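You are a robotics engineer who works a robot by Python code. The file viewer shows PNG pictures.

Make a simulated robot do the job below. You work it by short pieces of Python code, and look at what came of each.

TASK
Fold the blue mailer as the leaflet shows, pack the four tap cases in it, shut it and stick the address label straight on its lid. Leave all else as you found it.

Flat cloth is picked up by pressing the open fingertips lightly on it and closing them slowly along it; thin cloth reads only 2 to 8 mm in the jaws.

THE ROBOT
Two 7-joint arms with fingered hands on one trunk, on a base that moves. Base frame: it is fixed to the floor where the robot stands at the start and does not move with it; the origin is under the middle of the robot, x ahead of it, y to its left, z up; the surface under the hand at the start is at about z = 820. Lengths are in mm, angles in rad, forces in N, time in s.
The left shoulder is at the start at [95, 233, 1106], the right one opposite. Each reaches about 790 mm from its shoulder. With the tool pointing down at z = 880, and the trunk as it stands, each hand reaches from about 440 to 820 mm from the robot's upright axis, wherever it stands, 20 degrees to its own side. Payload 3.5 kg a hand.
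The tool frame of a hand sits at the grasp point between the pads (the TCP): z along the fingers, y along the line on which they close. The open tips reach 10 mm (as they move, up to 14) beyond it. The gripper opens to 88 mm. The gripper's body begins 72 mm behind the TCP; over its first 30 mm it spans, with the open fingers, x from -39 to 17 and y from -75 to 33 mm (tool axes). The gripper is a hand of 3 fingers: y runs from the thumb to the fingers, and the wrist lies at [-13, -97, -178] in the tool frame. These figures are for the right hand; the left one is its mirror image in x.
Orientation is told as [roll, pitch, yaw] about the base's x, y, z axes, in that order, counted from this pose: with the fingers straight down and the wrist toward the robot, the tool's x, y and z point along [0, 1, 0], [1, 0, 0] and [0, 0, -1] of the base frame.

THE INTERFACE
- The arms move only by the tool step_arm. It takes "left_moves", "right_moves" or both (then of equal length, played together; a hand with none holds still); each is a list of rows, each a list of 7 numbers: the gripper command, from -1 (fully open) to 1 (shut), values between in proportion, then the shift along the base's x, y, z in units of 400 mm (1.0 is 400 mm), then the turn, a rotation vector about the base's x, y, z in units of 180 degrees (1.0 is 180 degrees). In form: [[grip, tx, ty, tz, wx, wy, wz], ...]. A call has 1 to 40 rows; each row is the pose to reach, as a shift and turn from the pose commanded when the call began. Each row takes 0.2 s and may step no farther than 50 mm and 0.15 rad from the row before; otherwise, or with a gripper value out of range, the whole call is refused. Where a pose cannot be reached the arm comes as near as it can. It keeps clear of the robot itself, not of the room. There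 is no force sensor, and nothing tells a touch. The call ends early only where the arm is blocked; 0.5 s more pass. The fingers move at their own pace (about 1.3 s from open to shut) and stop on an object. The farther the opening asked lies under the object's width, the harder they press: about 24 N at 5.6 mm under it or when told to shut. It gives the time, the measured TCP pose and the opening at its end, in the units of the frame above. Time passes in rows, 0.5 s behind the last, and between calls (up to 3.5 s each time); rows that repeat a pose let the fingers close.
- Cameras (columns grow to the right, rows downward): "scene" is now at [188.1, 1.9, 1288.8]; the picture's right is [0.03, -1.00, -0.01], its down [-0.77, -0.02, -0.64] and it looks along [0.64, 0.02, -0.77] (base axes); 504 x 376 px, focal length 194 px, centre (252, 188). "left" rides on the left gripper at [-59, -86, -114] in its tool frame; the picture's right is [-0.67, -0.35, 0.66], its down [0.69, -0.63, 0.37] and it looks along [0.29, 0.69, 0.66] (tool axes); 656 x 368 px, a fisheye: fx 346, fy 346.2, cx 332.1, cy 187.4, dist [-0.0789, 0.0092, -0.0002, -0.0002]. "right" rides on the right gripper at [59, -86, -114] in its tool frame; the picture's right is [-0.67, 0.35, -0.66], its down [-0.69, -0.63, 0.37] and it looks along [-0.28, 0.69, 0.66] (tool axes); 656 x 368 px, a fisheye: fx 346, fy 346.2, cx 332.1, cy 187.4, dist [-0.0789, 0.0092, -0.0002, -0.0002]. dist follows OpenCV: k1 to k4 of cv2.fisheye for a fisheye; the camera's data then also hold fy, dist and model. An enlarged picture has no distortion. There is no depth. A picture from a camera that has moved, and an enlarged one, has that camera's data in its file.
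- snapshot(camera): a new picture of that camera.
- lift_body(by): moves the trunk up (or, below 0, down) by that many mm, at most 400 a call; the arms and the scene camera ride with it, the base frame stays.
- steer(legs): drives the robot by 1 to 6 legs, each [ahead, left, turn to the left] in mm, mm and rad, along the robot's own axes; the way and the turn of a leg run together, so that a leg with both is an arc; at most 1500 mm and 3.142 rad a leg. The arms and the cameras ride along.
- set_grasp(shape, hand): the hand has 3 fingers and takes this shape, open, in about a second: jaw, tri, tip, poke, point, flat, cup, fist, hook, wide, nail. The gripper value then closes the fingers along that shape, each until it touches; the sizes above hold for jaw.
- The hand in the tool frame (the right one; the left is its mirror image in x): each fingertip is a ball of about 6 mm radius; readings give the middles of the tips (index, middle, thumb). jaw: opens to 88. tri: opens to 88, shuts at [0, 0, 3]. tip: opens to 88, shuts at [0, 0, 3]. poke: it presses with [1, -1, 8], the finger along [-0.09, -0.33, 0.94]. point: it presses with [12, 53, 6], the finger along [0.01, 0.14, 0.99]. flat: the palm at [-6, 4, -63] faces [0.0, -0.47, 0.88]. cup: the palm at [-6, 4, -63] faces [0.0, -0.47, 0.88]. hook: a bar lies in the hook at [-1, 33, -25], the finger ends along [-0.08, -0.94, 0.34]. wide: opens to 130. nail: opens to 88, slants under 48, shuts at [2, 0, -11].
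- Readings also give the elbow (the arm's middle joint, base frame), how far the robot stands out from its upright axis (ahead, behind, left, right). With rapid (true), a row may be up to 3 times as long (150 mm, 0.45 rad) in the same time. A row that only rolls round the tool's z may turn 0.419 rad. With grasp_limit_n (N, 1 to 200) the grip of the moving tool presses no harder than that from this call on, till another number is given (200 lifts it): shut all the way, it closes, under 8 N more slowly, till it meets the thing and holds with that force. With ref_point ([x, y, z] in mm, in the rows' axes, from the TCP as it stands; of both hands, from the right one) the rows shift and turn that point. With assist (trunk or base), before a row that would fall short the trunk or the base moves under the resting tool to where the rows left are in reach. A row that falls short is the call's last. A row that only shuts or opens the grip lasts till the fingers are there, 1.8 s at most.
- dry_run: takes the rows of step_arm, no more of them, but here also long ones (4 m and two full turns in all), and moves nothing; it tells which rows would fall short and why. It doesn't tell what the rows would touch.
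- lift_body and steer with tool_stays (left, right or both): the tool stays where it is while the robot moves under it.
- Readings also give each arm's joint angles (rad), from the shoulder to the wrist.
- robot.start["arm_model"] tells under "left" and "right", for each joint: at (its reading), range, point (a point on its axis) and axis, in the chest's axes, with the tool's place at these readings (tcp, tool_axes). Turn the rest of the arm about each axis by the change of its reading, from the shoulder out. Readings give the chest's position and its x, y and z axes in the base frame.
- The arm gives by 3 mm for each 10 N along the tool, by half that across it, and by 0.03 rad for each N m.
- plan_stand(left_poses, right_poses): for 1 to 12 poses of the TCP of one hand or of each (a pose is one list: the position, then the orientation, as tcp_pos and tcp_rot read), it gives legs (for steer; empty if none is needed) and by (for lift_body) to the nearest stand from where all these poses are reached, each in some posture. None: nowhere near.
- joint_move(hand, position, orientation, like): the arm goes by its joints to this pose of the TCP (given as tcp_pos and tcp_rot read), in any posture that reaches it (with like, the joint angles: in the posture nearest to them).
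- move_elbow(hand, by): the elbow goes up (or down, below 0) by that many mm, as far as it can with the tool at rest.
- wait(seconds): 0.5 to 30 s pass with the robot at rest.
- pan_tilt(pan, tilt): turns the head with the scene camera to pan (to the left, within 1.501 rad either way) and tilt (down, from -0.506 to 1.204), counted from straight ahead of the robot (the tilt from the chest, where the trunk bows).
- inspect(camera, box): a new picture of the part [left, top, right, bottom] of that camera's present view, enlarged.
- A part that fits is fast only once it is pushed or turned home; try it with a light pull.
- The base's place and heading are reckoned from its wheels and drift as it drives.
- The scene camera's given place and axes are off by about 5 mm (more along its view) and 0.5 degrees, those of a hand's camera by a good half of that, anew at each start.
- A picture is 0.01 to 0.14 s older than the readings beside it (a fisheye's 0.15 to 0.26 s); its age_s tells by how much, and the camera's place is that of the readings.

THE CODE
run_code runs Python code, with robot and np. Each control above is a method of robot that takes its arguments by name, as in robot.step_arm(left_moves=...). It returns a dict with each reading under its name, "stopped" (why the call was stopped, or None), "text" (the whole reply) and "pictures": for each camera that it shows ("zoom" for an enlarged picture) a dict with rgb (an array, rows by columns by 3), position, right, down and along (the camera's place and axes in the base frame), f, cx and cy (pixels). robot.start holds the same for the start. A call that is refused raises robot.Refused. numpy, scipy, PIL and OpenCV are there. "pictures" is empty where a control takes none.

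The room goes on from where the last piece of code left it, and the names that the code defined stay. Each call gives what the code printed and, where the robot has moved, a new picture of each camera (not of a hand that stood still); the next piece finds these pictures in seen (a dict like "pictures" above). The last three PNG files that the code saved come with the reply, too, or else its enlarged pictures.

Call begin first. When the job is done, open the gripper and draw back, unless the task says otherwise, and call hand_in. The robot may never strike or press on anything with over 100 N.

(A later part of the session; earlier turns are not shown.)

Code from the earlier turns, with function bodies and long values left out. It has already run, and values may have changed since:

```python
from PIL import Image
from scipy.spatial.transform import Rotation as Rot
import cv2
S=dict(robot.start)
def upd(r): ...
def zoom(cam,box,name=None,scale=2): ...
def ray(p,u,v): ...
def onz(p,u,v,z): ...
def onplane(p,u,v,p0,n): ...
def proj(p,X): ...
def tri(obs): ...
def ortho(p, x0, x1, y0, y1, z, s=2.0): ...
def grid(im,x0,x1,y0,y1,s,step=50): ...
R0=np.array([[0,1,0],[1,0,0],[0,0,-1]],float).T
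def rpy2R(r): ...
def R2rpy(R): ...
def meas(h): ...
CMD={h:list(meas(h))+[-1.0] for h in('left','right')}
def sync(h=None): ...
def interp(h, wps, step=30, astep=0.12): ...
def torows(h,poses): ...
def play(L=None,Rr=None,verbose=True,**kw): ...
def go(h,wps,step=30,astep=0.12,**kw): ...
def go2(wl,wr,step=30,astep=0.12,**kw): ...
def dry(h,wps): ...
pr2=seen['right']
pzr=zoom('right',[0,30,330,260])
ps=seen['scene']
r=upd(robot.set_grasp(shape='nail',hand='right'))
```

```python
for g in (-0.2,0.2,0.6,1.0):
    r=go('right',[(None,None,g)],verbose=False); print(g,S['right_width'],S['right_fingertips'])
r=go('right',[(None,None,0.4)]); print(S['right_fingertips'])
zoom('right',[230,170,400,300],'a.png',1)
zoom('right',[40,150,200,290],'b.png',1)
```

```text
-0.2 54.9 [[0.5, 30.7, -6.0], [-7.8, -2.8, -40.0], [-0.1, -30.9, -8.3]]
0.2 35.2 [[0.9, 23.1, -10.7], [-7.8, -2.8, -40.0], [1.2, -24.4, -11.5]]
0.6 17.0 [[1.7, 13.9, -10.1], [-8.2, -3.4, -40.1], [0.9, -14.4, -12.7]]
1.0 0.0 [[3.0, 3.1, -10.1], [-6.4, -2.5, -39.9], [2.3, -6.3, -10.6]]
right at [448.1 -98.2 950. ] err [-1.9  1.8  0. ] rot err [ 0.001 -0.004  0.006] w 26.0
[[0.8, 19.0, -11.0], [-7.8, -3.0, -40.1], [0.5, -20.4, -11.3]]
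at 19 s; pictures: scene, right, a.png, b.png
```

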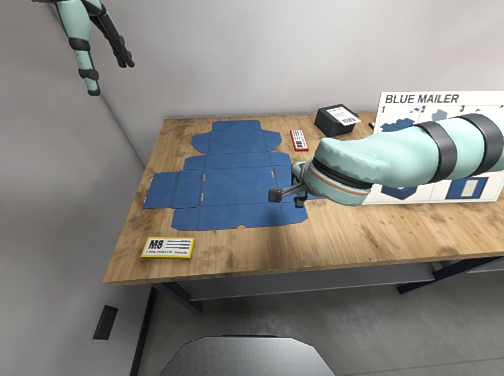

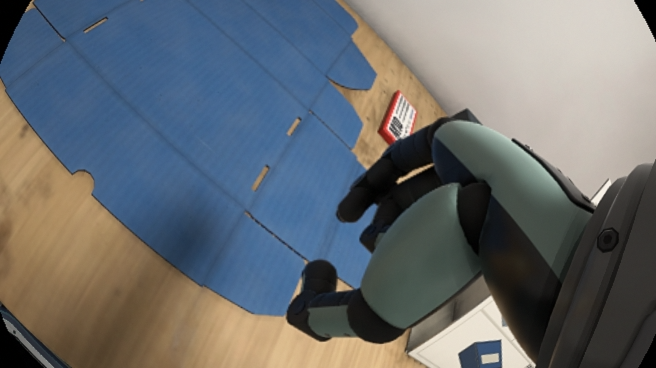

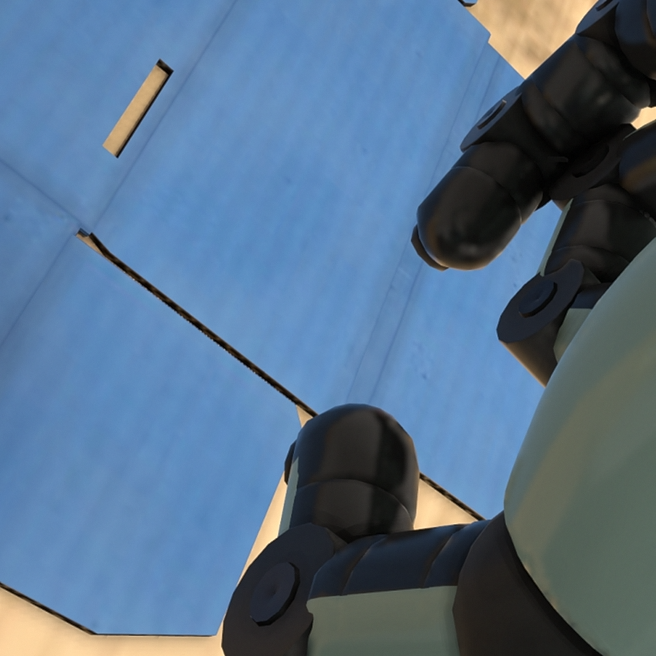

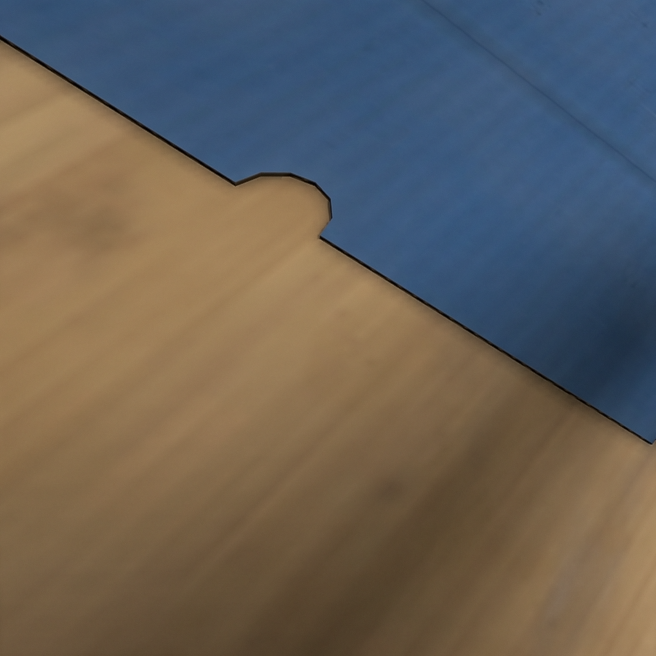

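```python
sync('right')
Rside=Rot.from_euler('y',-0.6).as_matrix()@rpy2R([0,0,np.pi/2])
dry('right',[([470,-30,1050],rpy2R([0,0,np.pi/2]))])
dry('right',[([470,-30,1050],rpy2R([0,0,np.pi/2])),([470,-30,1080],Rot.from_euler('y',0.5).as_matrix()@rpy2R([0,0,np.pi/2]))])
```

```text
right hand would fall short: row 2 (row 2: joint 7 at its end (1 is at the shoulder); short by 45.0 mm and 0.576 rad; another posture of the arm reaches the last pose; with assist the robot looks for a place from which the rows are in reach)
right fingertips at the last pose, as now bent (base frame): [[471.0, -11.0, 1061.0], [480.0, -33.0, 1090.0], [470.0, -50.0, 1061.0]]
right hand would fall short: row 2, 3 (row 2: joint 7 at its end (1 is at the shoulder); short by 45.0 mm and 0.576 rad; another posture of the arm reaches the last pose; with assist the robot looks for a place from which the rows are in reach)
right fingertips at the last pose, as now bent (base frame): [[476.0, -11.0, 1090.0], [498.0, -33.0, 1111.0], [476.0, -50.0, 1090.0]]
at 19 s; pictures: scene
```

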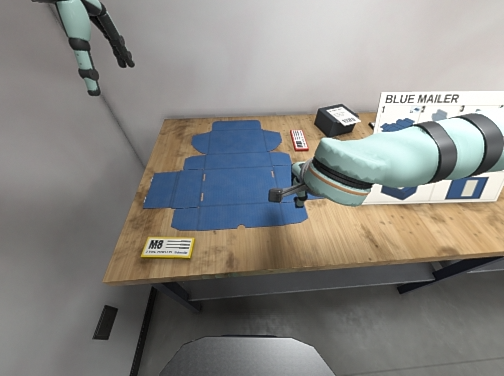

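```python
from scipy.optimize import least_squares
AM=robot.start['arm_model']
def chest():
    return np.array(S['chest position'],float), np.array(S['chest axes'],float).T
def fk(h,q,ch=None,full=False):
    m=AM[h]; R=np.eye(3); t=np.zeros(3); pts=[]
    for i in range(7):
        a=np.array(m['axis'][i]);a=a/np.linalg.norm(a); p=np.array(m['point'][i]); th=q[i]-m['at'][i]
        pts.append(R@p+t)
        K=np.array([[0,-a[2],a[1]],[a[2],0,-a[0]],[-a[1],a[0],0]])
        Ri=np.eye(3)+np.sin(th)*K+(1-np.cos(th))*K@K
        t=t+R@(p-Ri@p); R=R@Ri
    cp,cR=ch or chest()
    P=cR@(R@np.array(m['tcp'])+t)+cp; RR=cR@R@np.array(m['tool_axes']).T
    if full: return P,RR,np.array([cR@x+cp for x in pts])
    return P,RR
for h in('left','right'):
    P,RR,pts=fk(h,S[h+'_joint angles'],full=True); print(P,S[h+'_tcp_pos'],R2rpy(RR)); print(np.round(pts))
def ik(h,P,R,q0,ch=None,wmid=0.02):
    rg=np.array(AM[h]['range']); mid=rg.mean(1); half=(rg[:,1]-rg[:,0])/2
    def f(q):
        p,r=fk(h,q,ch)
        return np.r_[(p-P)/100,Rot.from_matrix(r@R.T).as_rotvec(),wmid*((q-mid)/half)**3]
    s=least_squares(f,np.clip(q0,rg[:,0]+.02,rg[:,1]-.02),bounds=(rg[:,0]+.01,rg[:,1]-.01),max_nfev=60)
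    e=f(s.x); return s.x,np.linalg.norm(e[:3])*100,np.linalg.norm(e[3:6])
def postures(h,P,R,n=20,ch=None,show=True):
    rg=np.array(AM[h]['range']); out=[]; rng=np.random.default_rng(0)
    for i in range(n):
        q,ep,er=ik(h,np.array(P,float),R,rng.uniform(rg[:,0],rg[:,1]),ch)
        if ep<2 and er<0.02 and not any(np.abs(q-o).max()<0.4 for o in out): out.append(q)
    if show:
        for q in out:
            pts=fk(h,q,ch,True)[2]; print(np.round(q,2),'margin',round(float(np.min(np.minimum(q-rg[:,0],rg[:,1]-q))),2),'elbow',np.round(pts[3]),'wrist',np.round(pts[5]))
    return out
for yaw in (0,0.8,1.57,2.3):
    print('yaw',yaw); postures('right',[560,-50,850],rpy2R([0,0,yaw]))
```

```text
[ 477.42836953  201.4611814  1186.7030583 ] [482.4, 200.5, 1185.2] [-0.00130355  0.00035172  0.00201175]
[[  69.  174. 1091.]
 [  92.  234. 1113.]
 [ 142.  303. 1143.]
 [ 275.  445. 1230.]
 [ 322.  381. 1283.]
 [ 381.  214. 1365.]
 [ 414.  214. 1321.]]
[443.64715116 -97.78888863 953.72774759] [448.1, -98.2, 950.0] [-0.00017096 -0.00730195  0.0048765 ]
[[  69. -172. 1091.]
 [  92. -231. 1112.]
 [ 160. -286. 1138.]
 [ 336. -391. 1196.]
 [ 358. -299. 1178.]
 [ 346. -111. 1131.]
 [ 379. -111. 1087.]]
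yaw 0
[ 1.97  0.7  -1.93  1.77 -2.46  1.14 -1.65] margin 0.4 elbow [ 381. -290. 1184.] wrist [ 463.  -63. 1028.]
[ 1.11  0.51 -0.79  1.76  1.11 -2.    1.74] margin 0.75 elbow [ 340. -309.  947.] wrist [ 463.  -63. 1028.]
[ 1.76  0.75 -1.66  1.78  1.29 -1.36  2.04] margin 0.74 elbow [ 382. -318. 1132.] wrist [ 463.  -63. 1028.]
[ 0.8  -0.14 -0.15  1.74  2.16  2.11  2.73] margin 0.26 elbow [ 254. -159.  856.] wrist [ 463.  -63. 1028.]
yaw 0.8
[ 1.94  0.84 -1.97  1.7  -1.93  0.46 -2.55] margin 0.45 elbow [ 369. -332. 1181.] wrist [ 502. -128. 1028.]
[ 1.05  0.59 -0.65  1.69 -2.68  1.52  2.87] margin 0.14 elbow [ 327. -341.  945.] wrist [ 502. -128. 1028.]
[ 1.11  0.67 -0.78  1.69  1.38 -1.41  0.64] margin 0.82 elbow [ 335. -355.  970.] wrist [ 502. -128. 1028.]
[ 1.75  0.89 -1.71  1.71  1.45 -0.67  0.78] margin 0.81 elbow [ 367. -356. 1140.] wrist [ 502. -128. 1028.]
[ 0.86 -0.16  0.13  1.68  2.59  2.15  1.87] margin 0.24 elbow [ 266. -157.  866.] wrist [ 502. -128. 1028.]
yaw 1.57
[ 1.76  0.79 -1.73  1.35 -0.97  0.88  1.84] margin 0.83 elbow [ 378. -331. 1132.] wrist [ 573. -147. 1028.]
[ 1.3   0.68 -0.93  1.34 -1.86  1.4   1.93] margin 1.01 elbow [ 360. -340. 1014.] wrist [ 573. -147. 1028.]
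[ 2.09 -0.37  2.34  1.34 -0.52 -1.94 -1.55] margin 0.03 elbow [ 324.  -36. 1119.] wrist [ 573. -147. 1028.]
[ 1.52  0.79 -1.33  1.35 -1.43  1.1   1.96] margin 1.04 elbow [ 371. -346. 1075.] wrist [ 573. -147. 1028.]
[ 2.14  0.56 -2.48  1.34 -2.56 -0.77 -1.59] margin 0.09 elbow [ 377. -246. 1214.] wrist [ 573. -147. 1028.]
[ 1.17  0.55 -0.64  1.34  1.95 -1.65 -0.31] margin 0.92 elbow [ 350. -319.  970.] wrist [ 573. -147. 1028.]
[ 1.38  0.74 -1.09  1.35  2.16 -1.28 -0.47] margin 0.7 elbow [ 365. -346. 1038.] wrist [ 573. -147. 1028.]
[ 2.09 -0.36  2.36  1.34  1.35  1.93  0.33] margin 0.04 elbow [ 324.  -37. 1121.] wrist [ 573. -147. 1028.]
[ 1.07 -0.13  0.33  1.33  2.51  2.61  0.84] margin 0.26 elbow [ 311. -157.  909.] wrist [ 573. -147. 1028.]
yaw 2.3
[ 1.64  0.52 -1.45  0.84 -1.38  1.76  0.84] margin 0.8 elbow [ 393. -260. 1081.] wrist [ 634. -114. 1028.]
[ 1.9  -0.23  2.16  0.83  0.91  2.37 -0.25] margin 0.17 elbow [ 355.  -83. 1090.] wrist [ 634. -114. 1028.]
[ 1.9  -0.24  2.14  0.83 -0.43 -2.38 -1.6 ] margin 0.16 elbow [ 355.  -83. 1088.] wrist [ 634. -114. 1028.]
[ 1.95  0.41 -2.33  0.83 -2.65 -1.57 -1.63] margin 0.21 elbow [ 392. -213. 1147.] wrist [ 634. -114. 1028.]
[ 1.39  0.37 -0.7   0.83  2.37 -2.2  -0.86] margin 0.49 elbow [ 380. -247. 1012.] wrist [ 634. -114. 1028.]
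[1.3  0.09 0.02 0.82 2.69 2.85 0.1 ] margin 0.01 elbow [ 362. -190.  975.] wrist [ 634. -114. 1028.]
at 19 s; pictures: none, as the robot has not moved
```

```python
r=go('right',[([500,-110,1130],rpy2R([0,0,0]))],step=45)
q,ep,er=ik('right',np.array([520,-90,1130.]),rpy2R([0,0,0.8]),np.array([1.5,1.0,-1.0,1.9,1.8,-1.5,0.8]))
print(np.round(q,2),ep,er)
try:
    r=upd(robot.joint_move(hand='right',position=[520,-90,1130],orientation=[0,0,0.8],like=[float(x) for x in q]))
    print(r['text'])
except robot.Refused as e: print('refused',e)
sync()
```

```text
right at [ 502.1 -107.2 1129.6] err [ 2.1  2.8 -0.4] rot err [ 0.     0.002 -0.004] w 26.1
[ 1.79  1.07 -0.9   1.74  2.15 -1.64  0.84] 0.00325664459671368 0.00013806816685104048
clock: 25.1
left_tcp_pos: [481.3, 199.7, 1183.9]
left_tcp_rot: [0.0, 0.001, 0.001]
left_width: 87.7
left_shape: jaw
left_fingertips: [[-5.5, 48.4, 2.1], [9.0, 49.2, 3.3], [0.2, -49.7, 0.9]]
left_joint angles: [1.958, 1.33, -0.916, 1.927, 2.293, -2.14, 1.792]
left_elbow: [272.7, 442.5, 1229.1]
right_tcp_pos: [519.9, -89.6, 1129.1]
right_tcp_rot: [-0.002, 0.003, 0.799]
right_width: 26.5
right_shape: nail
right_fingertips: [[0.8, 19.0, -11.0], [-7.8, -3.0, -40.1], [0.5, -20.4, -11.3]]
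right_joint angles: [1.803, 1.072, -0.899, 1.751, 2.155, -1.649, 0.853]
right_elbow: [334.9, -398.4, 1187.6]
trunk travel left (down, up): [-175.0, 280.0]
robot x, y, heading: [-2.6, -3.1, -0.002]
stands out: [561.0, 230.0, 512.0, 468.0]
chest position: [32.9, 0.8, 1098.5]
chest axes: [[0.979, -0.0001, -0.2039], [0.0, 1.0, -0.0003], [0.2039, 0.0003, 0.979]]
head pan, tilt: [0.002, 0.668]
at 25 s; pictures: scene, right
```

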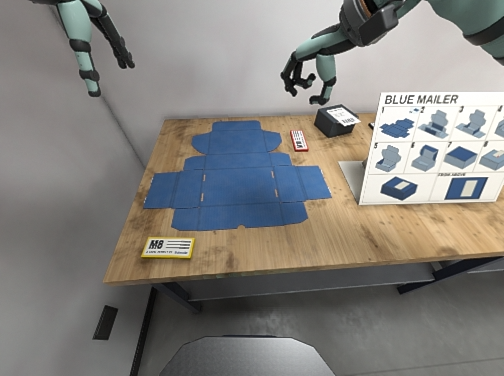

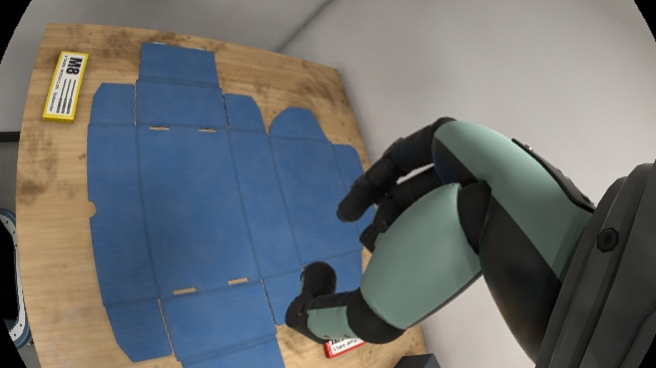

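```python
Rv=Rot.from_euler('y',0.25).as_matrix()@rpy2R([0,0,np.pi/2])
t=dry('right',[([450,-30,1170],Rv)])
if 'every row' in t:
    r=go('right',[([450,-30,1170],Rv)],step=45,astep=0.14)
    upd(robot.pan_tilt(pan=-0.15,tilt=0.2))
    ps=robot.snapshot(camera='scene')['pictures']['scene']
    uv=proj(ps,meas('right')[0])[0]; print(uv)
    pz=zoom('scene',[uv[0]-42,uv[1]-45,uv[0]+42,uv[1]+18],'a.png',2)
    pz3=zoom('scene',[uv[0]-100,uv[1]-200,uv[0]+180,uv[1]+20],'b.png',2)
```

```text
every row is in reach
right fingertips at the last pose, as now bent (base frame): [[452.0, -11.0, 1182.0], [468.0, -34.0, 1208.0], [452.0, -50.0, 1182.0]]
right at [ 449.6  -31.7 1169.8] err [-0.4 -1.7 -0.2] rot err [0.001 0.003 0.004] w 26.5
[236.22212357 223.86327441]
at 28 s; pictures: scene, right, a.png, b.png
```

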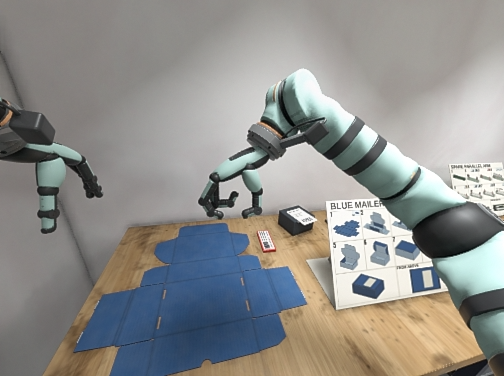

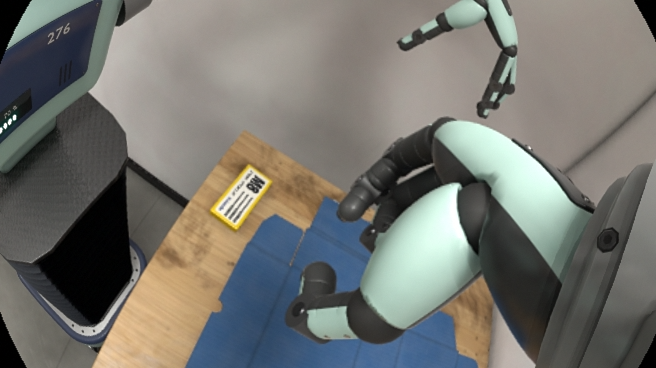

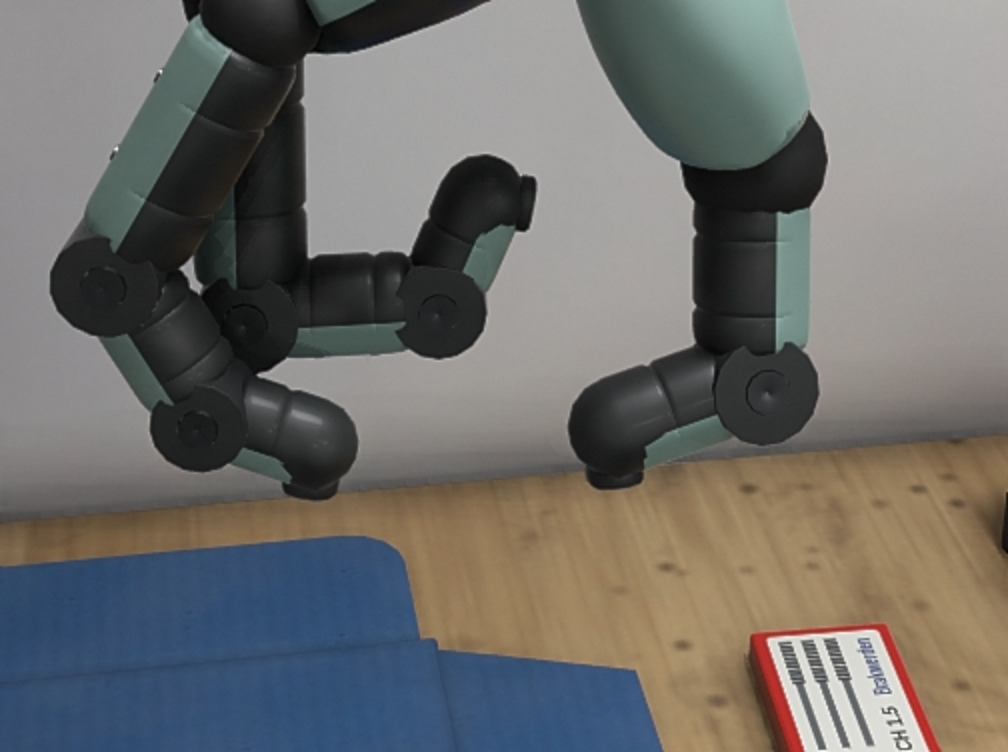

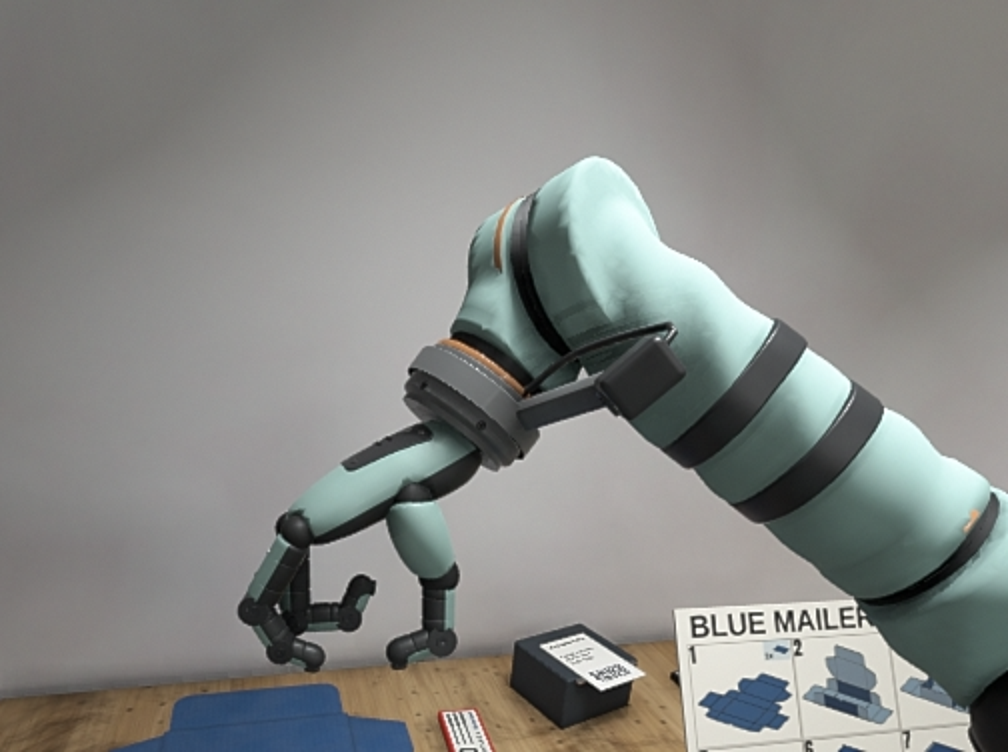

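```python
def toolview(p,h,y0,y1,z0,z1,s,x=0,step=10):
    P,R=meas(h)
    zs=np.arange(z0,z1,1/s); ys=np.arange(y1,y0,-1/s)
    ZZ,YY=np.meshgrid(zs,ys,indexing='ij')
    X=np.stack([np.full(ZZ.size,x),YY.ravel(),ZZ.ravel()],1)@R.T+P
    uv=proj(p,X).reshape(ZZ.shape+(2,)).astype(np.float32)
    im=cv2.remap(p['rgb'],uv[...,0],uv[...,1],cv2.INTER_CUBIC)
    ov=im.copy()
    for z in range(int(np.ceil(z0/step))*step,z1,step):
        v=int((z-z0)*s); cv2.line(ov,(0,v),(im.shape[1],v),(255,255,0),1); cv2.putText(im,str(z),(2,v-2),0,0.4,(255,0,0),1)
    for y in range(int(np.ceil(y0/step))*step,y1,step):
        u=int((y1-y)*s); cv2.line(ov,(u,0),(u,im.shape[0]),(255,255,0),1); cv2.putText(im,str(y),(u+2,12),0,0.4,(255,0,0),1)
    im=cv2.addWeighted(ov,0.3,im,0.7,0)
    for t in S[h+'_fingertips']:
        cv2.circle(im,(int((y1-t[1])*s),int((t[2]-z0)*s)),int(6*s),(255,0,0),1)
    return im
Rv=Rot.from_euler('y',0.42).as_matrix()@rpy2R([0,0,np.pi/2-0.12])
r=go('right',[([450,-30,1170],Rv)])
ims=[]
for g in (0.4,0.05,1.0):
    r=go('right',[(None,None,g)],verbose=False)
    pz=zoom('scene',[uv[0]-42,uv[1]-45,uv[0]+42,uv[1]+18])
    ims.append(toolview(pz,'right',-60,65,-45,15,7)); print(S['right_fingertips'])
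Image.fromarray(np.vstack(ims)).save('a.png')
```

```text
right at [ 449.9  -30.6 1170.3] err [-0.1 -0.6  0.3] rot err [ 0.005 -0.001 -0.002] w 26.5
[[0.8, 19.0, -11.0], [-7.8, -3.0, -40.1], [0.5, -20.4, -11.3]]
[[0.0, 26.6, -10.6], [-7.8, -3.0, -40.1], [-0.2, -28.1, -11.4]]
[[2.8, 2.7, -10.0], [-7.8, -3.0, -40.1], [1.9, -7.6, -11.2]]
at 33 s; pictures: scene, right, a.png
```

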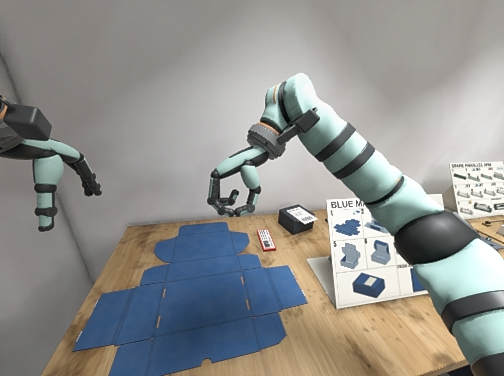

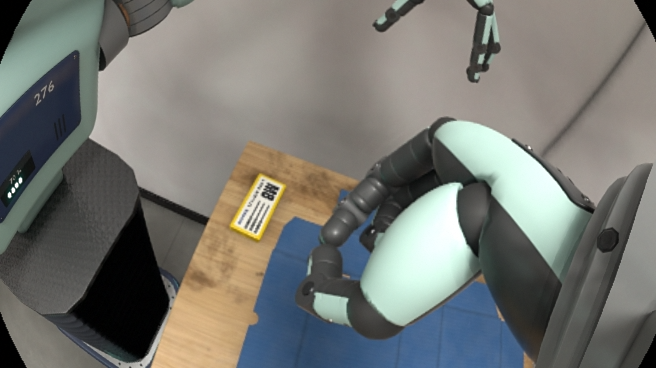

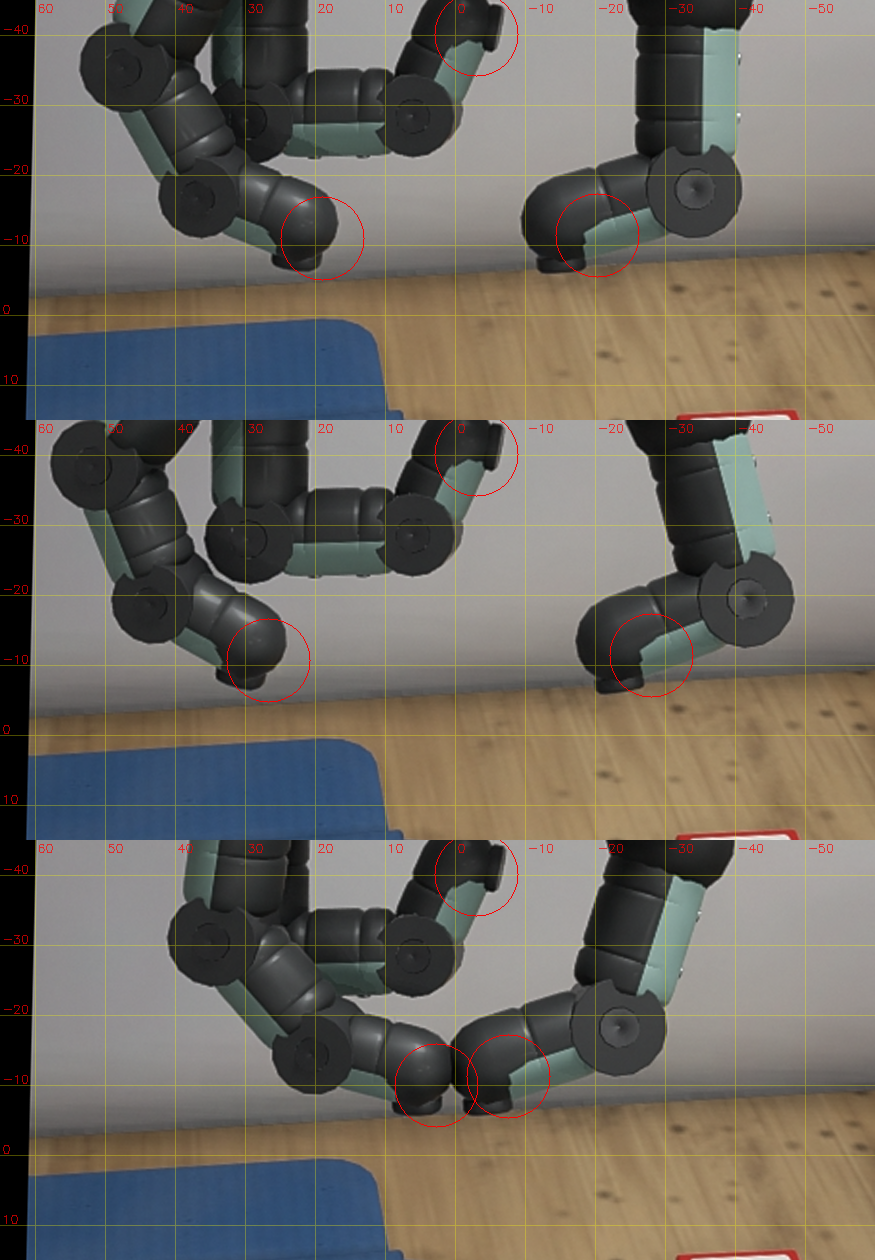

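```python
ims=[]
for shp,gs in (('jaw',(-1,0.5,1)),('tip',(1,)),('poke',(-1,)),('point',(-1,)),('flat',(-1,)),('hook',(-1,)),('wide',(-1,))):
    upd(robot.set_grasp(shape=shp,hand='right')); sync('right'); CMD['right'][2]=-1
    for g in gs:
        if g!=-1: go('right',[(None,None,g)],verbose=False)
        pz=zoom('scene',[uv[0]-75,uv[1]-100,uv[0]+75,uv[1]+15])
        im=toolview(pz,'right',-80,110,-120,20,2.4,step=20); cv2.putText(im,shp+str(g),(330,320),0,0.7,(255,255,255),2)
        ims.append(im); print(shp,g,S['right_width'],S['right_fingertips'])
Image.fromarray(np.vstack([np.hstack(ims[i:i+3]) for i in (0,3,6)])).save('a.png')
```

```text
jaw -1 80.2 [[3.4, 44.7, 4.7], [-11.3, 46.6, 2.5], [1.2, -47.4, 1.8]]
jaw 0.5 21.8 [[4.8, 17.0, 4.3], [-9.0, 17.0, 3.1], [0.6, -17.4, 2.9]]
jaw 1 0.0 [[5.7, 3.4, 3.5], [-9.5, 2.2, 1.6], [0.0, -5.2, 2.3]]
tip 1 0.0 [[1.5, 3.2, 3.2], [-6.5, -2.9, -40.2], [-0.1, -6.3, 3.0]]
poke -1 0.0 [[1.9, 4.5, 4.0], [-7.8, -2.3, -34.1], [10.2, 1.4, -31.7]]
point -1 0.0 [[11.2, 53.3, 1.1], [-8.6, -7.3, -43.1], [15.6, 27.3, -22.8]]
flat -1 0.0 [[8.9, 77.5, -16.1], [-9.1, 80.7, -8.8], [33.8, 47.4, -39.9]]
hook -1 40.0 [[6.6, 29.6, -14.8], [-9.0, 32.7, -8.3], [40.5, 41.4, -36.1]]
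wide -1 108.6 [[5.4, 69.6, -11.6], [-9.0, 67.7, -10.0], [6.1, -64.7, -7.7]]
at 48 s; pictures: scene, right, a.png
```

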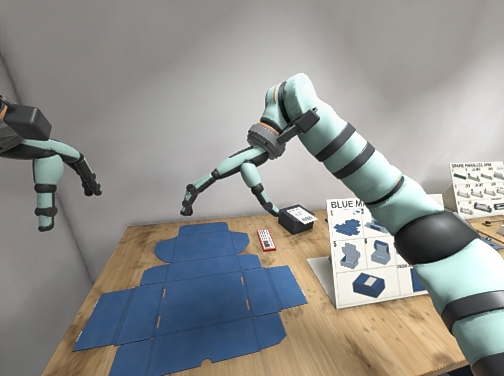

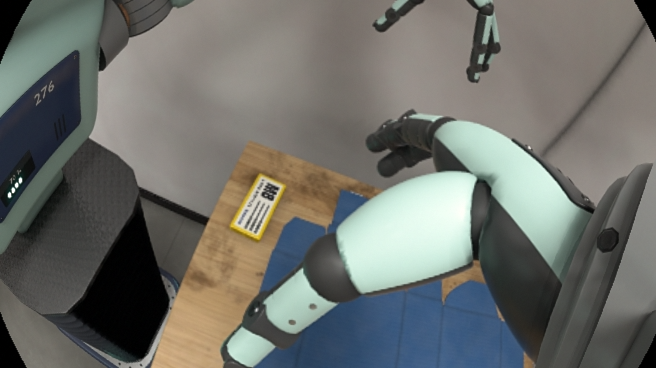

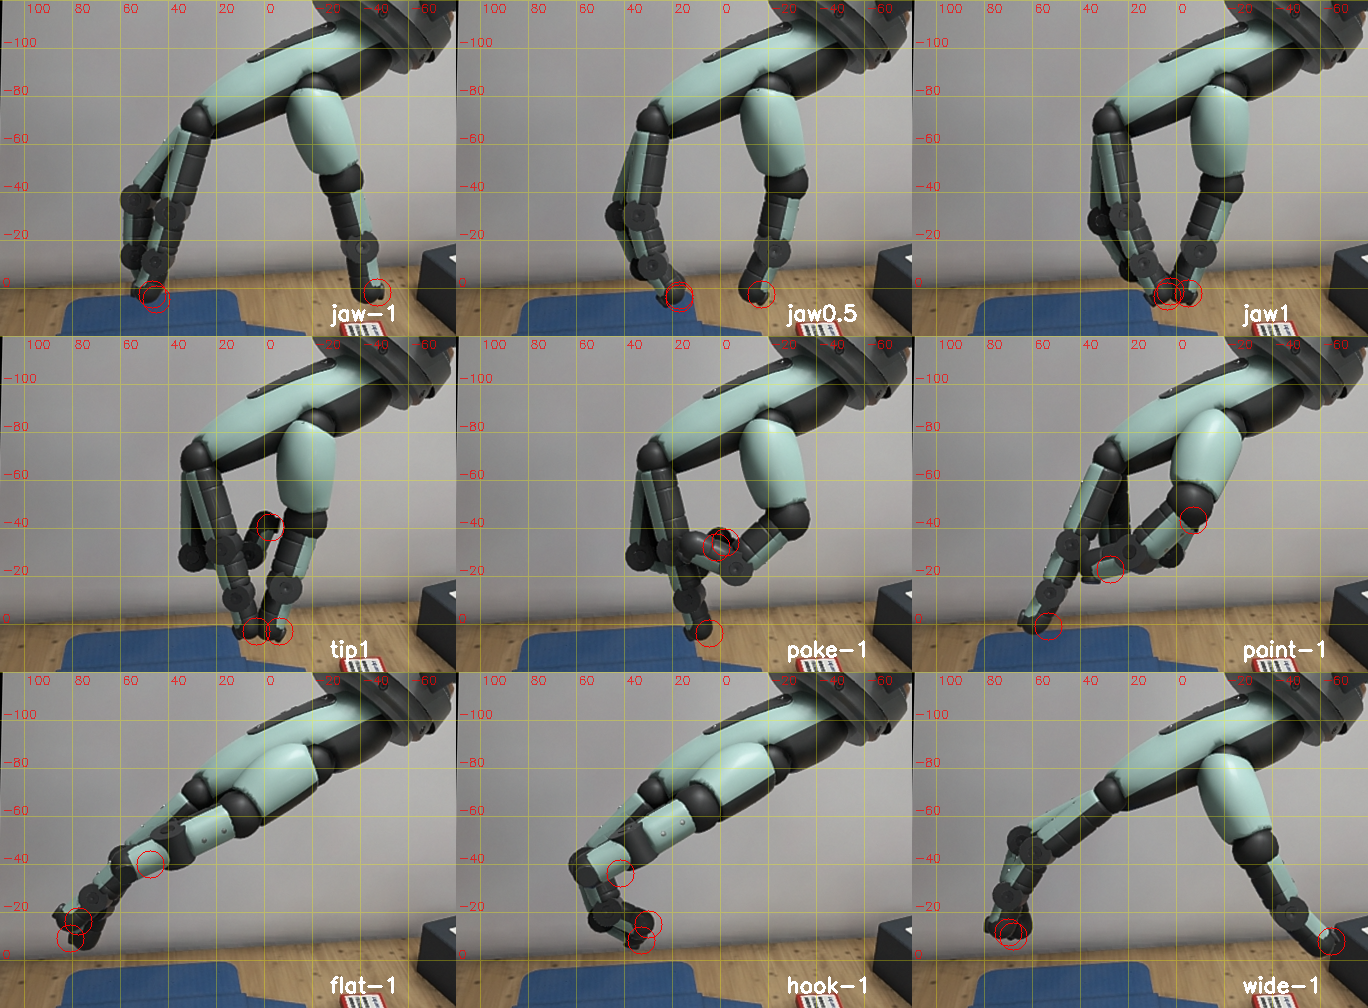

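```python
upd(robot.set_grasp(shape='nail',hand='right')); sync('right'); CMD['right'][2]=-1
r=go('right',[([480,-120,1100],rpy2R([0,0,0.5]),0.0)],step=45,astep=0.14)
r=upd(robot.pan_tilt(pan=0.5,tilt=0.8))
```

```text
right at [ 480.7 -120.2 1101.7] err [ 0.7 -0.2  1.7] rot err [0.001 0.01  0.001] w 42.8
at 53 s; pictures: scene, right
```

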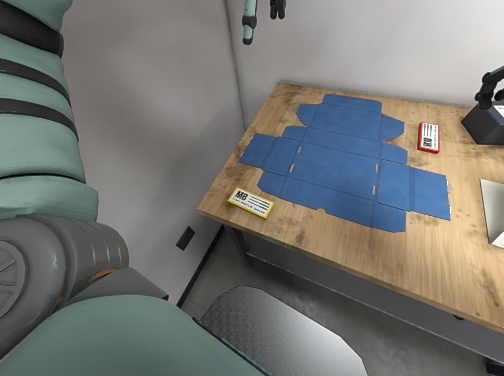

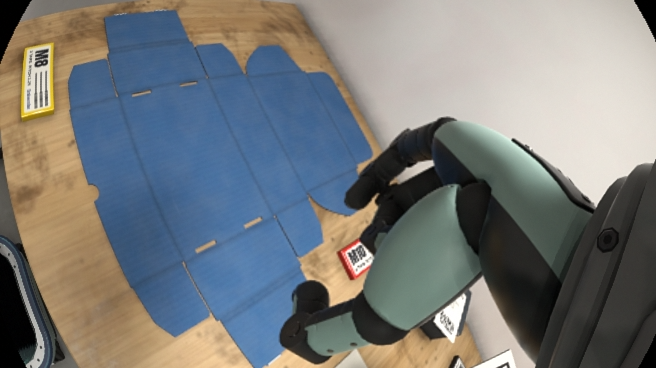

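```python
ps=seen['scene']
print('wall/floor',onz(ps,183,305,0),onz(ps,222,232,0))
print('table corners',onz(ps,198,209,820),onz(ps,278,83,820),onz(ps,503,345,820))
print('base front',onz(ps,245,287,300),onz(ps,340,340,300))
for yaw in (0,-0.8,-1.57):
    print('yaw',yaw); postures('left',[600,90,830],rpy2R([0,0,yaw]),n=14)
```

```text
wall/floor [-27.17412904 541.36913876   0.        ] [453.73882237 577.99434881   0.        ]
table corners [298.3933942  333.07265722 820.        ] [965.31178557 387.2274815  820.        ] [ 316.9686991  -317.43556104  820.        ]
base front [212.16513585 210.11642588 300.        ] [ 222.8875184  -210.77314216  300.        ]
yaw 0
[ 1.88  0.76 -1.92  1.64 -2.44  1.03 -1.77] margin 0.42 elbow [ 381.  315. 1159.] wrist [ 503.  103. 1008.]
[ 1.06  0.53 -0.72  1.63  1.01 -1.81  1.5 ] margin 0.88 elbow [333. 323. 939.] wrist [ 503.  103. 1008.]
yaw -0.8
[ 2.12 -0.39  2.44  1.52 -0.56 -1.39 -1.36] margin 0.01 elbow [ 318.   30. 1123.] wrist [ 542.  169. 1008.]
[ 1.07  0.65 -0.68  1.52 -2.51  1.36  2.77] margin 0.23 elbow [330. 356. 958.] wrist [ 542.  168. 1008.]
[ 1.78  0.88 -1.85  1.53 -1.7   0.49 -2.97] margin 0.03 elbow [ 369.  355. 1143.] wrist [ 541.  168. 1008.]
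[ 2.17  0.6  -2.55  1.51 -2.2  -0.15 -1.68] margin 0.02 elbow [ 374.  259. 1223.] wrist [ 541.  168. 1008.]
[ 1.07  0.66 -0.69  1.52  1.41 -1.35  0.4 ] margin 1.0 elbow [331. 358. 960.] wrist [ 542.  168. 1008.]
yaw -1.57
[ 1.59  0.75 -1.53  1.1  -1.14  1.11  1.65] margin 1.03 elbow [ 379.  334. 1087.] wrist [ 613.  187. 1008.]
[ 1.83 -0.27  2.02  1.1  -0.28 -2.07 -1.39] margin 0.13 elbow [ 352.   82. 1069.] wrist [ 613.  187. 1008.]
[ 2.    0.57 -2.44  1.09 -2.61 -0.95 -1.52] margin 0.12 elbow [ 389.  263. 1171.] wrist [ 613.  187. 1008.]
[ 1.17  0.48 -0.5   1.09  1.92 -1.76 -0.5 ] margin 0.88 elbow [354. 304. 966.] wrist [ 613.  187. 1008.]
at 53 s; pictures: none, as the robot has not moved
```

```python
upd(robot.pan_tilt(pan=0.08,tilt=0.8))
sync('left')
RL=rpy2R([0,0,-1.0])
dry('left',[([600,110,1000],RL),([600,110,850],RL)])
r=go('left',[([600,110,1000],RL,0.0),([600,110,850],RL)],step=40,astep=0.14)
print(S['left_elbow'],S['left_joint angles'],S['left_fingertips'])
def probe(h,z0,z1,dz=2,thr=1.5):
    p=CMD[h][0].copy(); e0=None
    for z in np.arange(z0,z1-0.01,-dz):
        p[2]=z; go(h,[(p.copy(),None)],verbose=False)
        e=S[h+'_tcp_pos'][2]-z
        if e0 is None: e0=e; f0=np.array(S[h+'_fingertips'])
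        df=np.array(S[h+'_fingertips'])-f0
        print(z,S[h+'_tcp_pos'],round(e,1),np.round(df[:,2],1),S[h+'_tcp_rot'])
        if e-e0>thr or df[:,2].min()<-thr: break
probe('left',840,822)
```

```text
every row is in reach
left fingertips at the last pose, as now bent (base frame): [[623.0, 66.0, 848.0], [635.0, 72.0, 847.0], [573.0, 152.0, 849.0]]
left at [596.9 106.5 850.1] err [-3.1 -3.5  0.1] rot err [-0.002  0.001  0.001] w 43.1
[332.2, 367.3, 969.9] [1.091, 0.707, -0.627, 1.506, 1.63, -1.435, 0.161] [[-5.0, 27.8, 2.6], [9.3, 28.6, 3.2], [-0.1, -29.6, 2.2]]
840.0 [599.9, 108.0, 839.2] -0.8 [0. 0. 0.] [0.0, 0.0, -0.999]
838.0 [599.8, 108.2, 837.7] -0.3 [0. 0. 0.] [0.0, -0.001, -0.999]
836.0 [600.2, 109.4, 835.4] -0.6 [0. 0. 0.] [0.0, 0.0, -0.999]
834.0 [600.2, 108.6, 834.3] 0.3 [0. 0. 0.] [0.0, 0.0, -0.999]
832.0 [599.6, 108.9, 833.1] 1.1 [0. 0. 0.] [0.0, -0.001, -0.999]
at 60 s; pictures: scene, left
```

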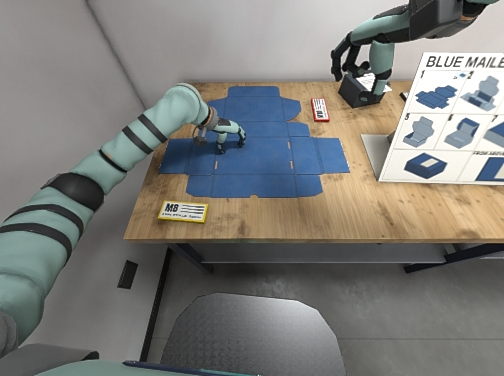

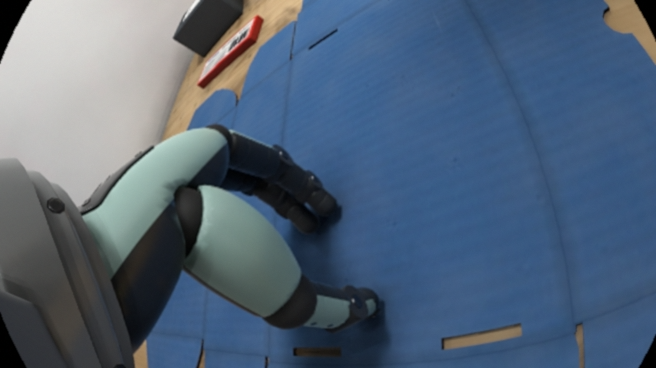

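```python
probe('left',831,824,dz=1.5,thr=3)
print(S['left_fingertips'])
```

```text
831.0 [599.5, 108.8, 832.9] 1.9 [0. 0. 0.] [0.0, -0.001, -0.999]
829.5 [599.5, 108.9, 832.8] 3.3 [ 0.  -0.4  0. ] [0.0, -0.003, -0.999]
828.0 [599.4, 108.9, 832.8] 4.8 [ 0.  -0.4  0. ] [0.002, -0.005, -1.0]
826.5 [599.6, 109.0, 833.0] 6.5 [ 0.9 -0.1  0. ] [0.002, -0.009, -0.999]
[[-4.9, 27.1, 3.5], [8.9, 27.6, 3.1], [0.1, -29.5, 2.1]]
at 62 s; pictures: scene
```

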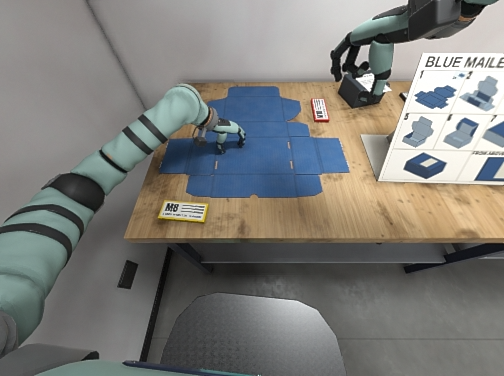

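```python
go('left',[([600,110,830],None)])
BY=0.078
def Rb(yaw,tilt=0,roll=0):
    # yaw relative to box; tilt>0 raises the finger side (tool +y)
    return Rot.from_euler('z',BY+yaw).as_matrix()@Rot.from_euler('y',-tilt).as_matrix()@Rot.from_euler('x',roll).as_matrix()@R0
RN=Rb(0,0.06)
t=dry('right',[([455,-20,900],RN),([455,-20,820],RN)])
r=go('right',[([455,-20,900],RN),([455,-20,845],RN)],step=40)
sync('right')
r=go('right',[([455,-20,835],RN)])
print(S['right_joint angles'],S['right_elbow'],S['right_fingertips'])
```

```text
left at [599.8 108.7 833.4] err [-0.2 -1.3  3.4] rot err [-0.003 -0.002 -0.   ] w 44.2
every row is in reach
right fingertips at the last pose, as now bent (base frame): [[483.0, -17.0, 832.0], [451.0, -28.0, 860.0], [427.0, -21.0, 829.0]]
right at [457.1 -19.7 844.9] err [ 2.1  0.3 -0.1] rot err [-0.002  0.007 -0.001] w 42.8
right at [454.1 -19.4 834.3] err [-0.9  0.6 -0.7] rot err [-0.003 -0.    -0.003] w 42.8
[1.415, 0.668, -1.354, 2.147, 1.223, -1.979, 2.34] [372.0, -323.8, 1028.2] [[0.6, 27.4, -10.3], [-7.0, -2.7, -40.1], [0.3, -27.8, -10.4]]
at 66 s; pictures: scene, right
```

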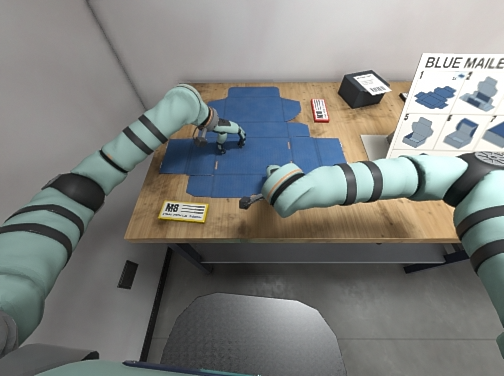

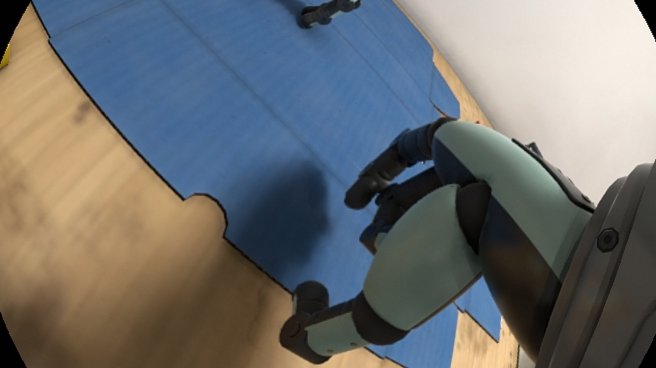

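```python
ZC=823.5
pr=seen['right']
print(onz(pr,225,236,ZC),onz(pr,185,199,ZC),onz(pr,50,40,ZC),onz(pr,287,289,ZC))
probe('right',825,812,dz=1.5,thr=1.5)
zoom('right',[240,230,370,360],'a.png',1)
```

```text
[431.82986352  15.04117168 823.5       ] [429.86396165  37.46736573 823.5       ] [421.51454875 143.94333036 823.5       ] [434.5106766  -20.81866092 823.5       ]
825.0 [454.8, -19.5, 825.1] 0.1 [0. 0. 0.] [-0.001, -0.061, 0.075]
823.5 [453.1, -21.0, 823.6] 0.1 [0. 0. 0.] [-0.001, -0.061, 0.075]
822.0 [452.7, -20.3, 822.1] 0.1 [0. 0. 0.] [-0.001, -0.061, 0.075]
820.5 [454.3, -19.8, 821.6] 1.1 [0. 0. 0.] [-0.001, -0.061, 0.075]
819.0 [454.0, -19.4, 819.8] 0.8 [0. 0. 0.] [-0.001, -0.061, 0.075]
817.5 [453.3, -20.4, 818.4] 0.9 [0. 0. 0.] [-0.001, -0.061, 0.075]
816.0 [454.1, -19.8, 817.9] 1.9 [-0.6  0.  -0.6] [0.001, -0.061, 0.075]
at 71 s; pictures: scene, right, a.png
```

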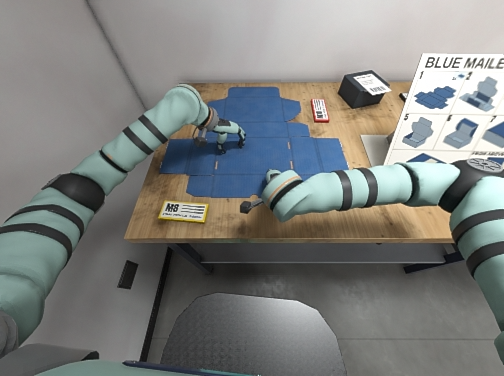

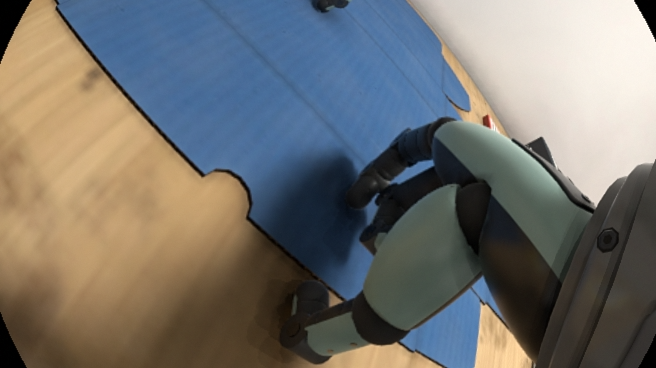

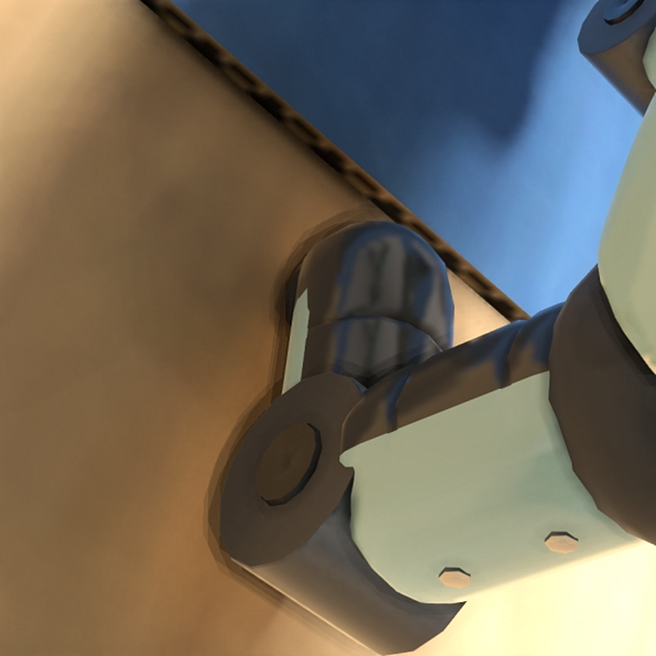

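```python
def st(h):
    p,R=meas(h); return f"{h} cmd {np.round(CMD[h][0],1)} err {np.round(p-CMD[h][0],1)} rot {np.round(Rot.from_matrix(R@CMD[h][1].T).as_rotvec(),3)} tips {S[h+'_fingertips']}"
ims=[]
for x in (457,459,461,463,465):
    go('right',[([x,-20,817],None)],verbose=False); print(st('right'))
    ims.append(cv2.resize(zoom('right',[250,240,370,340])['rgb'],None,fx=0.6,fy=0.6))
Image.fromarray(np.vstack([np.hstack(ims[:3]),np.hstack(ims[3:]+ims[-1:])])).save('a.png')
print(st('left'))
```

```text
right cmd [457. -20. 817.] err [-2.2 -1.9  1.2] rot [-0.001 -0.001 -0.003] tips [[-0.1, 26.9, -11.0], [-7.0, -2.7, -40.1], [-0.2, -29.2, -11.1]]
right cmd [459. -20. 817.] err [-1.7 -0.3 -0.1] rot [ 0.001 -0.001 -0.003] tips [[0.5, 28.1, -11.2], [-7.0, -2.7, -40.1], [-0.2, -29.2, -11.1]]
right cmd [461. -20. 817.] err [-1.3 -0.4  1. ] rot [ 0.001 -0.001 -0.003] tips [[0.5, 28.1, -11.2], [-7.0, -2.7, -40.1], [-0.2, -29.2, -11.1]]
right cmd [463. -20. 817.] err [-1.9  0.7  0.5] rot [-0.001 -0.001 -0.003] tips [[0.5, 28.1, -11.2], [-7.0, -2.7, -40.1], [1.0, -28.8, -10.9]]
right cmd [465. -20. 817.] err [-2.4  0.   1. ] rot [-0.001 -0.001 -0.003] tips [[0.5, 28.1, -11.2], [-7.0, -2.7, -40.1], [-0.1, -29.5, -11.0]]
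left cmd [600. 110. 830.] err [-0.7 -0.8  3.2] rot [-0.001  0.002  0.   ] tips [[-5.3, 27.7, 4.7], [9.2, 27.8, 3.0], [-0.1, -28.5, 2.8]]
at 74 s; pictures: scene, right, a.png
```

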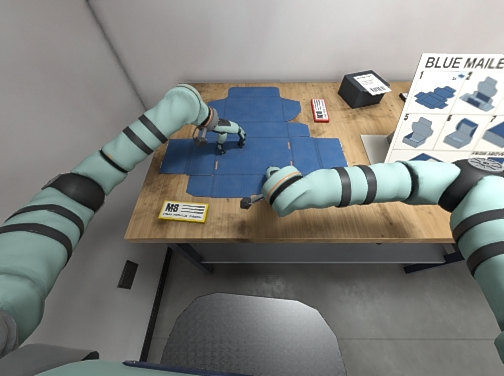

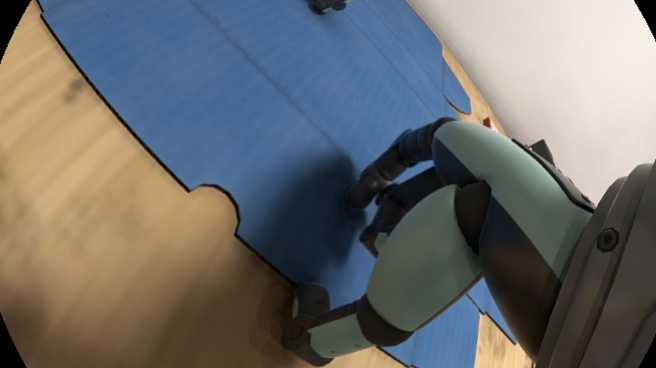

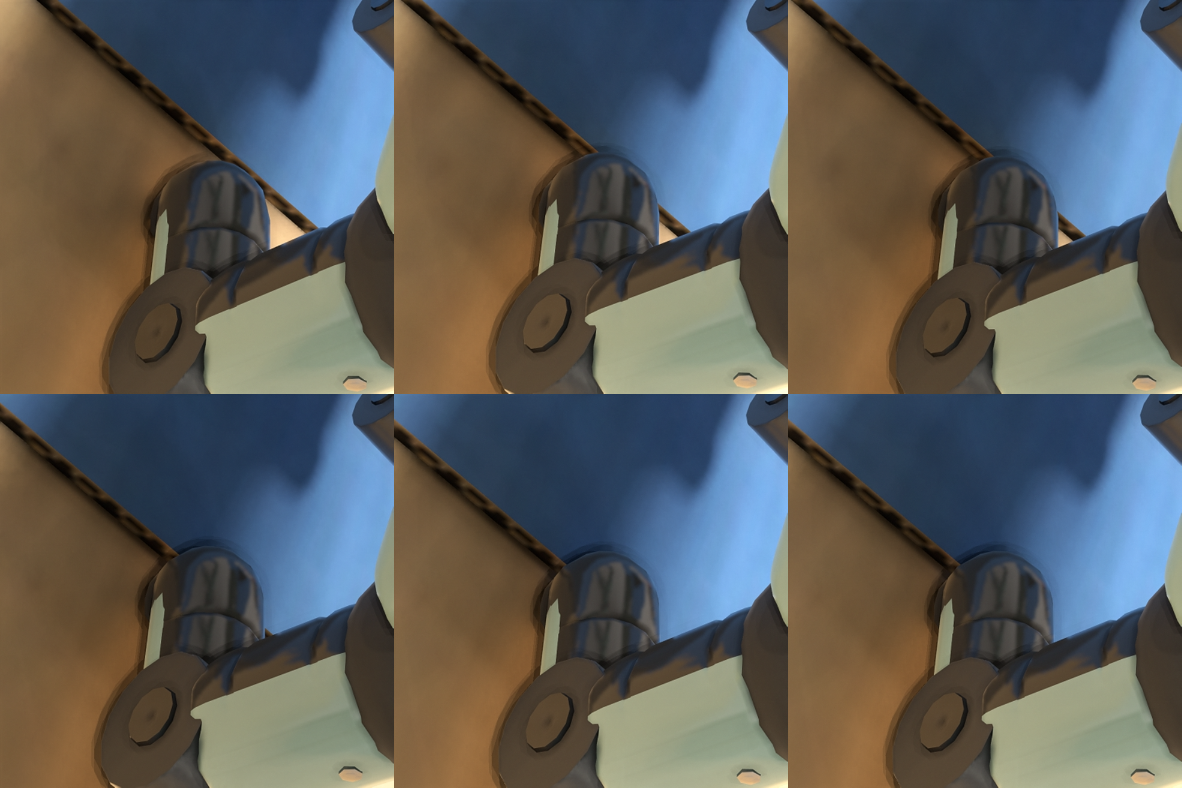

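```python
ims=[]
for x,z in ((466.5,817),(466.5,820),(466.5,823),(467,827),(467.5,832)):
    go('right',[([x,-20,z],None)],verbose=False); print(st('right'))
    ims.append(cv2.resize(zoom('right',[250,240,370,340])['rgb'],None,fx=0.6,fy=0.6))
Image.fromarray(np.vstack([np.hstack(ims[:3]),np.hstack(ims[3:]+ims[-1:])])).save('a.png')
print(st('left'))
```

```text
right cmd [466.5 -20.  817. ] err [-2.7  0.4  0.5] rot [-0.     0.002 -0.004] tips [[0.5, 28.1, -11.2], [-7.0, -2.7, -40.1], [-0.1, -29.5, -11.0]]
right cmd [466.5 -20.  820. ] err [-1.6 -1.6  0.1] rot [ 0.002 -0.002 -0.003] tips [[0.5, 28.1, -11.2], [-7.0, -2.7, -40.1], [-0.5, -28.0, -12.2]]
right cmd [466.5 -20.  823. ] err [-1.8 -0.4  0.4] rot [ 0.    -0.002 -0.003] tips [[0.5, 28.1, -11.2], [-7.0, -2.7, -40.1], [0.8, -28.6, -10.9]]
right cmd [467. -20. 827.] err [-1.5  0.4  0.3] rot [ 0.    -0.002 -0.003] tips [[0.5, 28.1, -11.2], [-7.0, -2.7, -40.1], [0.3, -28.8, -10.7]]
right cmd [467.5 -20.  832. ] err [-2.   0.  -0.6] rot [ 0.    -0.002 -0.003] tips [[0.5, 28.1, -11.2], [-7.0, -2.7, -40.1], [0.3, -28.8, -10.7]]
left cmd [600. 110. 830.] err [-0.2 -1.1  3. ] rot [-0.003 -0.005  0.001] tips [[-4.9, 28.2, 3.7], [9.2, 27.8, 3.0], [-0.4, -28.8, 1.8]]
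at 78 s; pictures: scene, right, a.png
```

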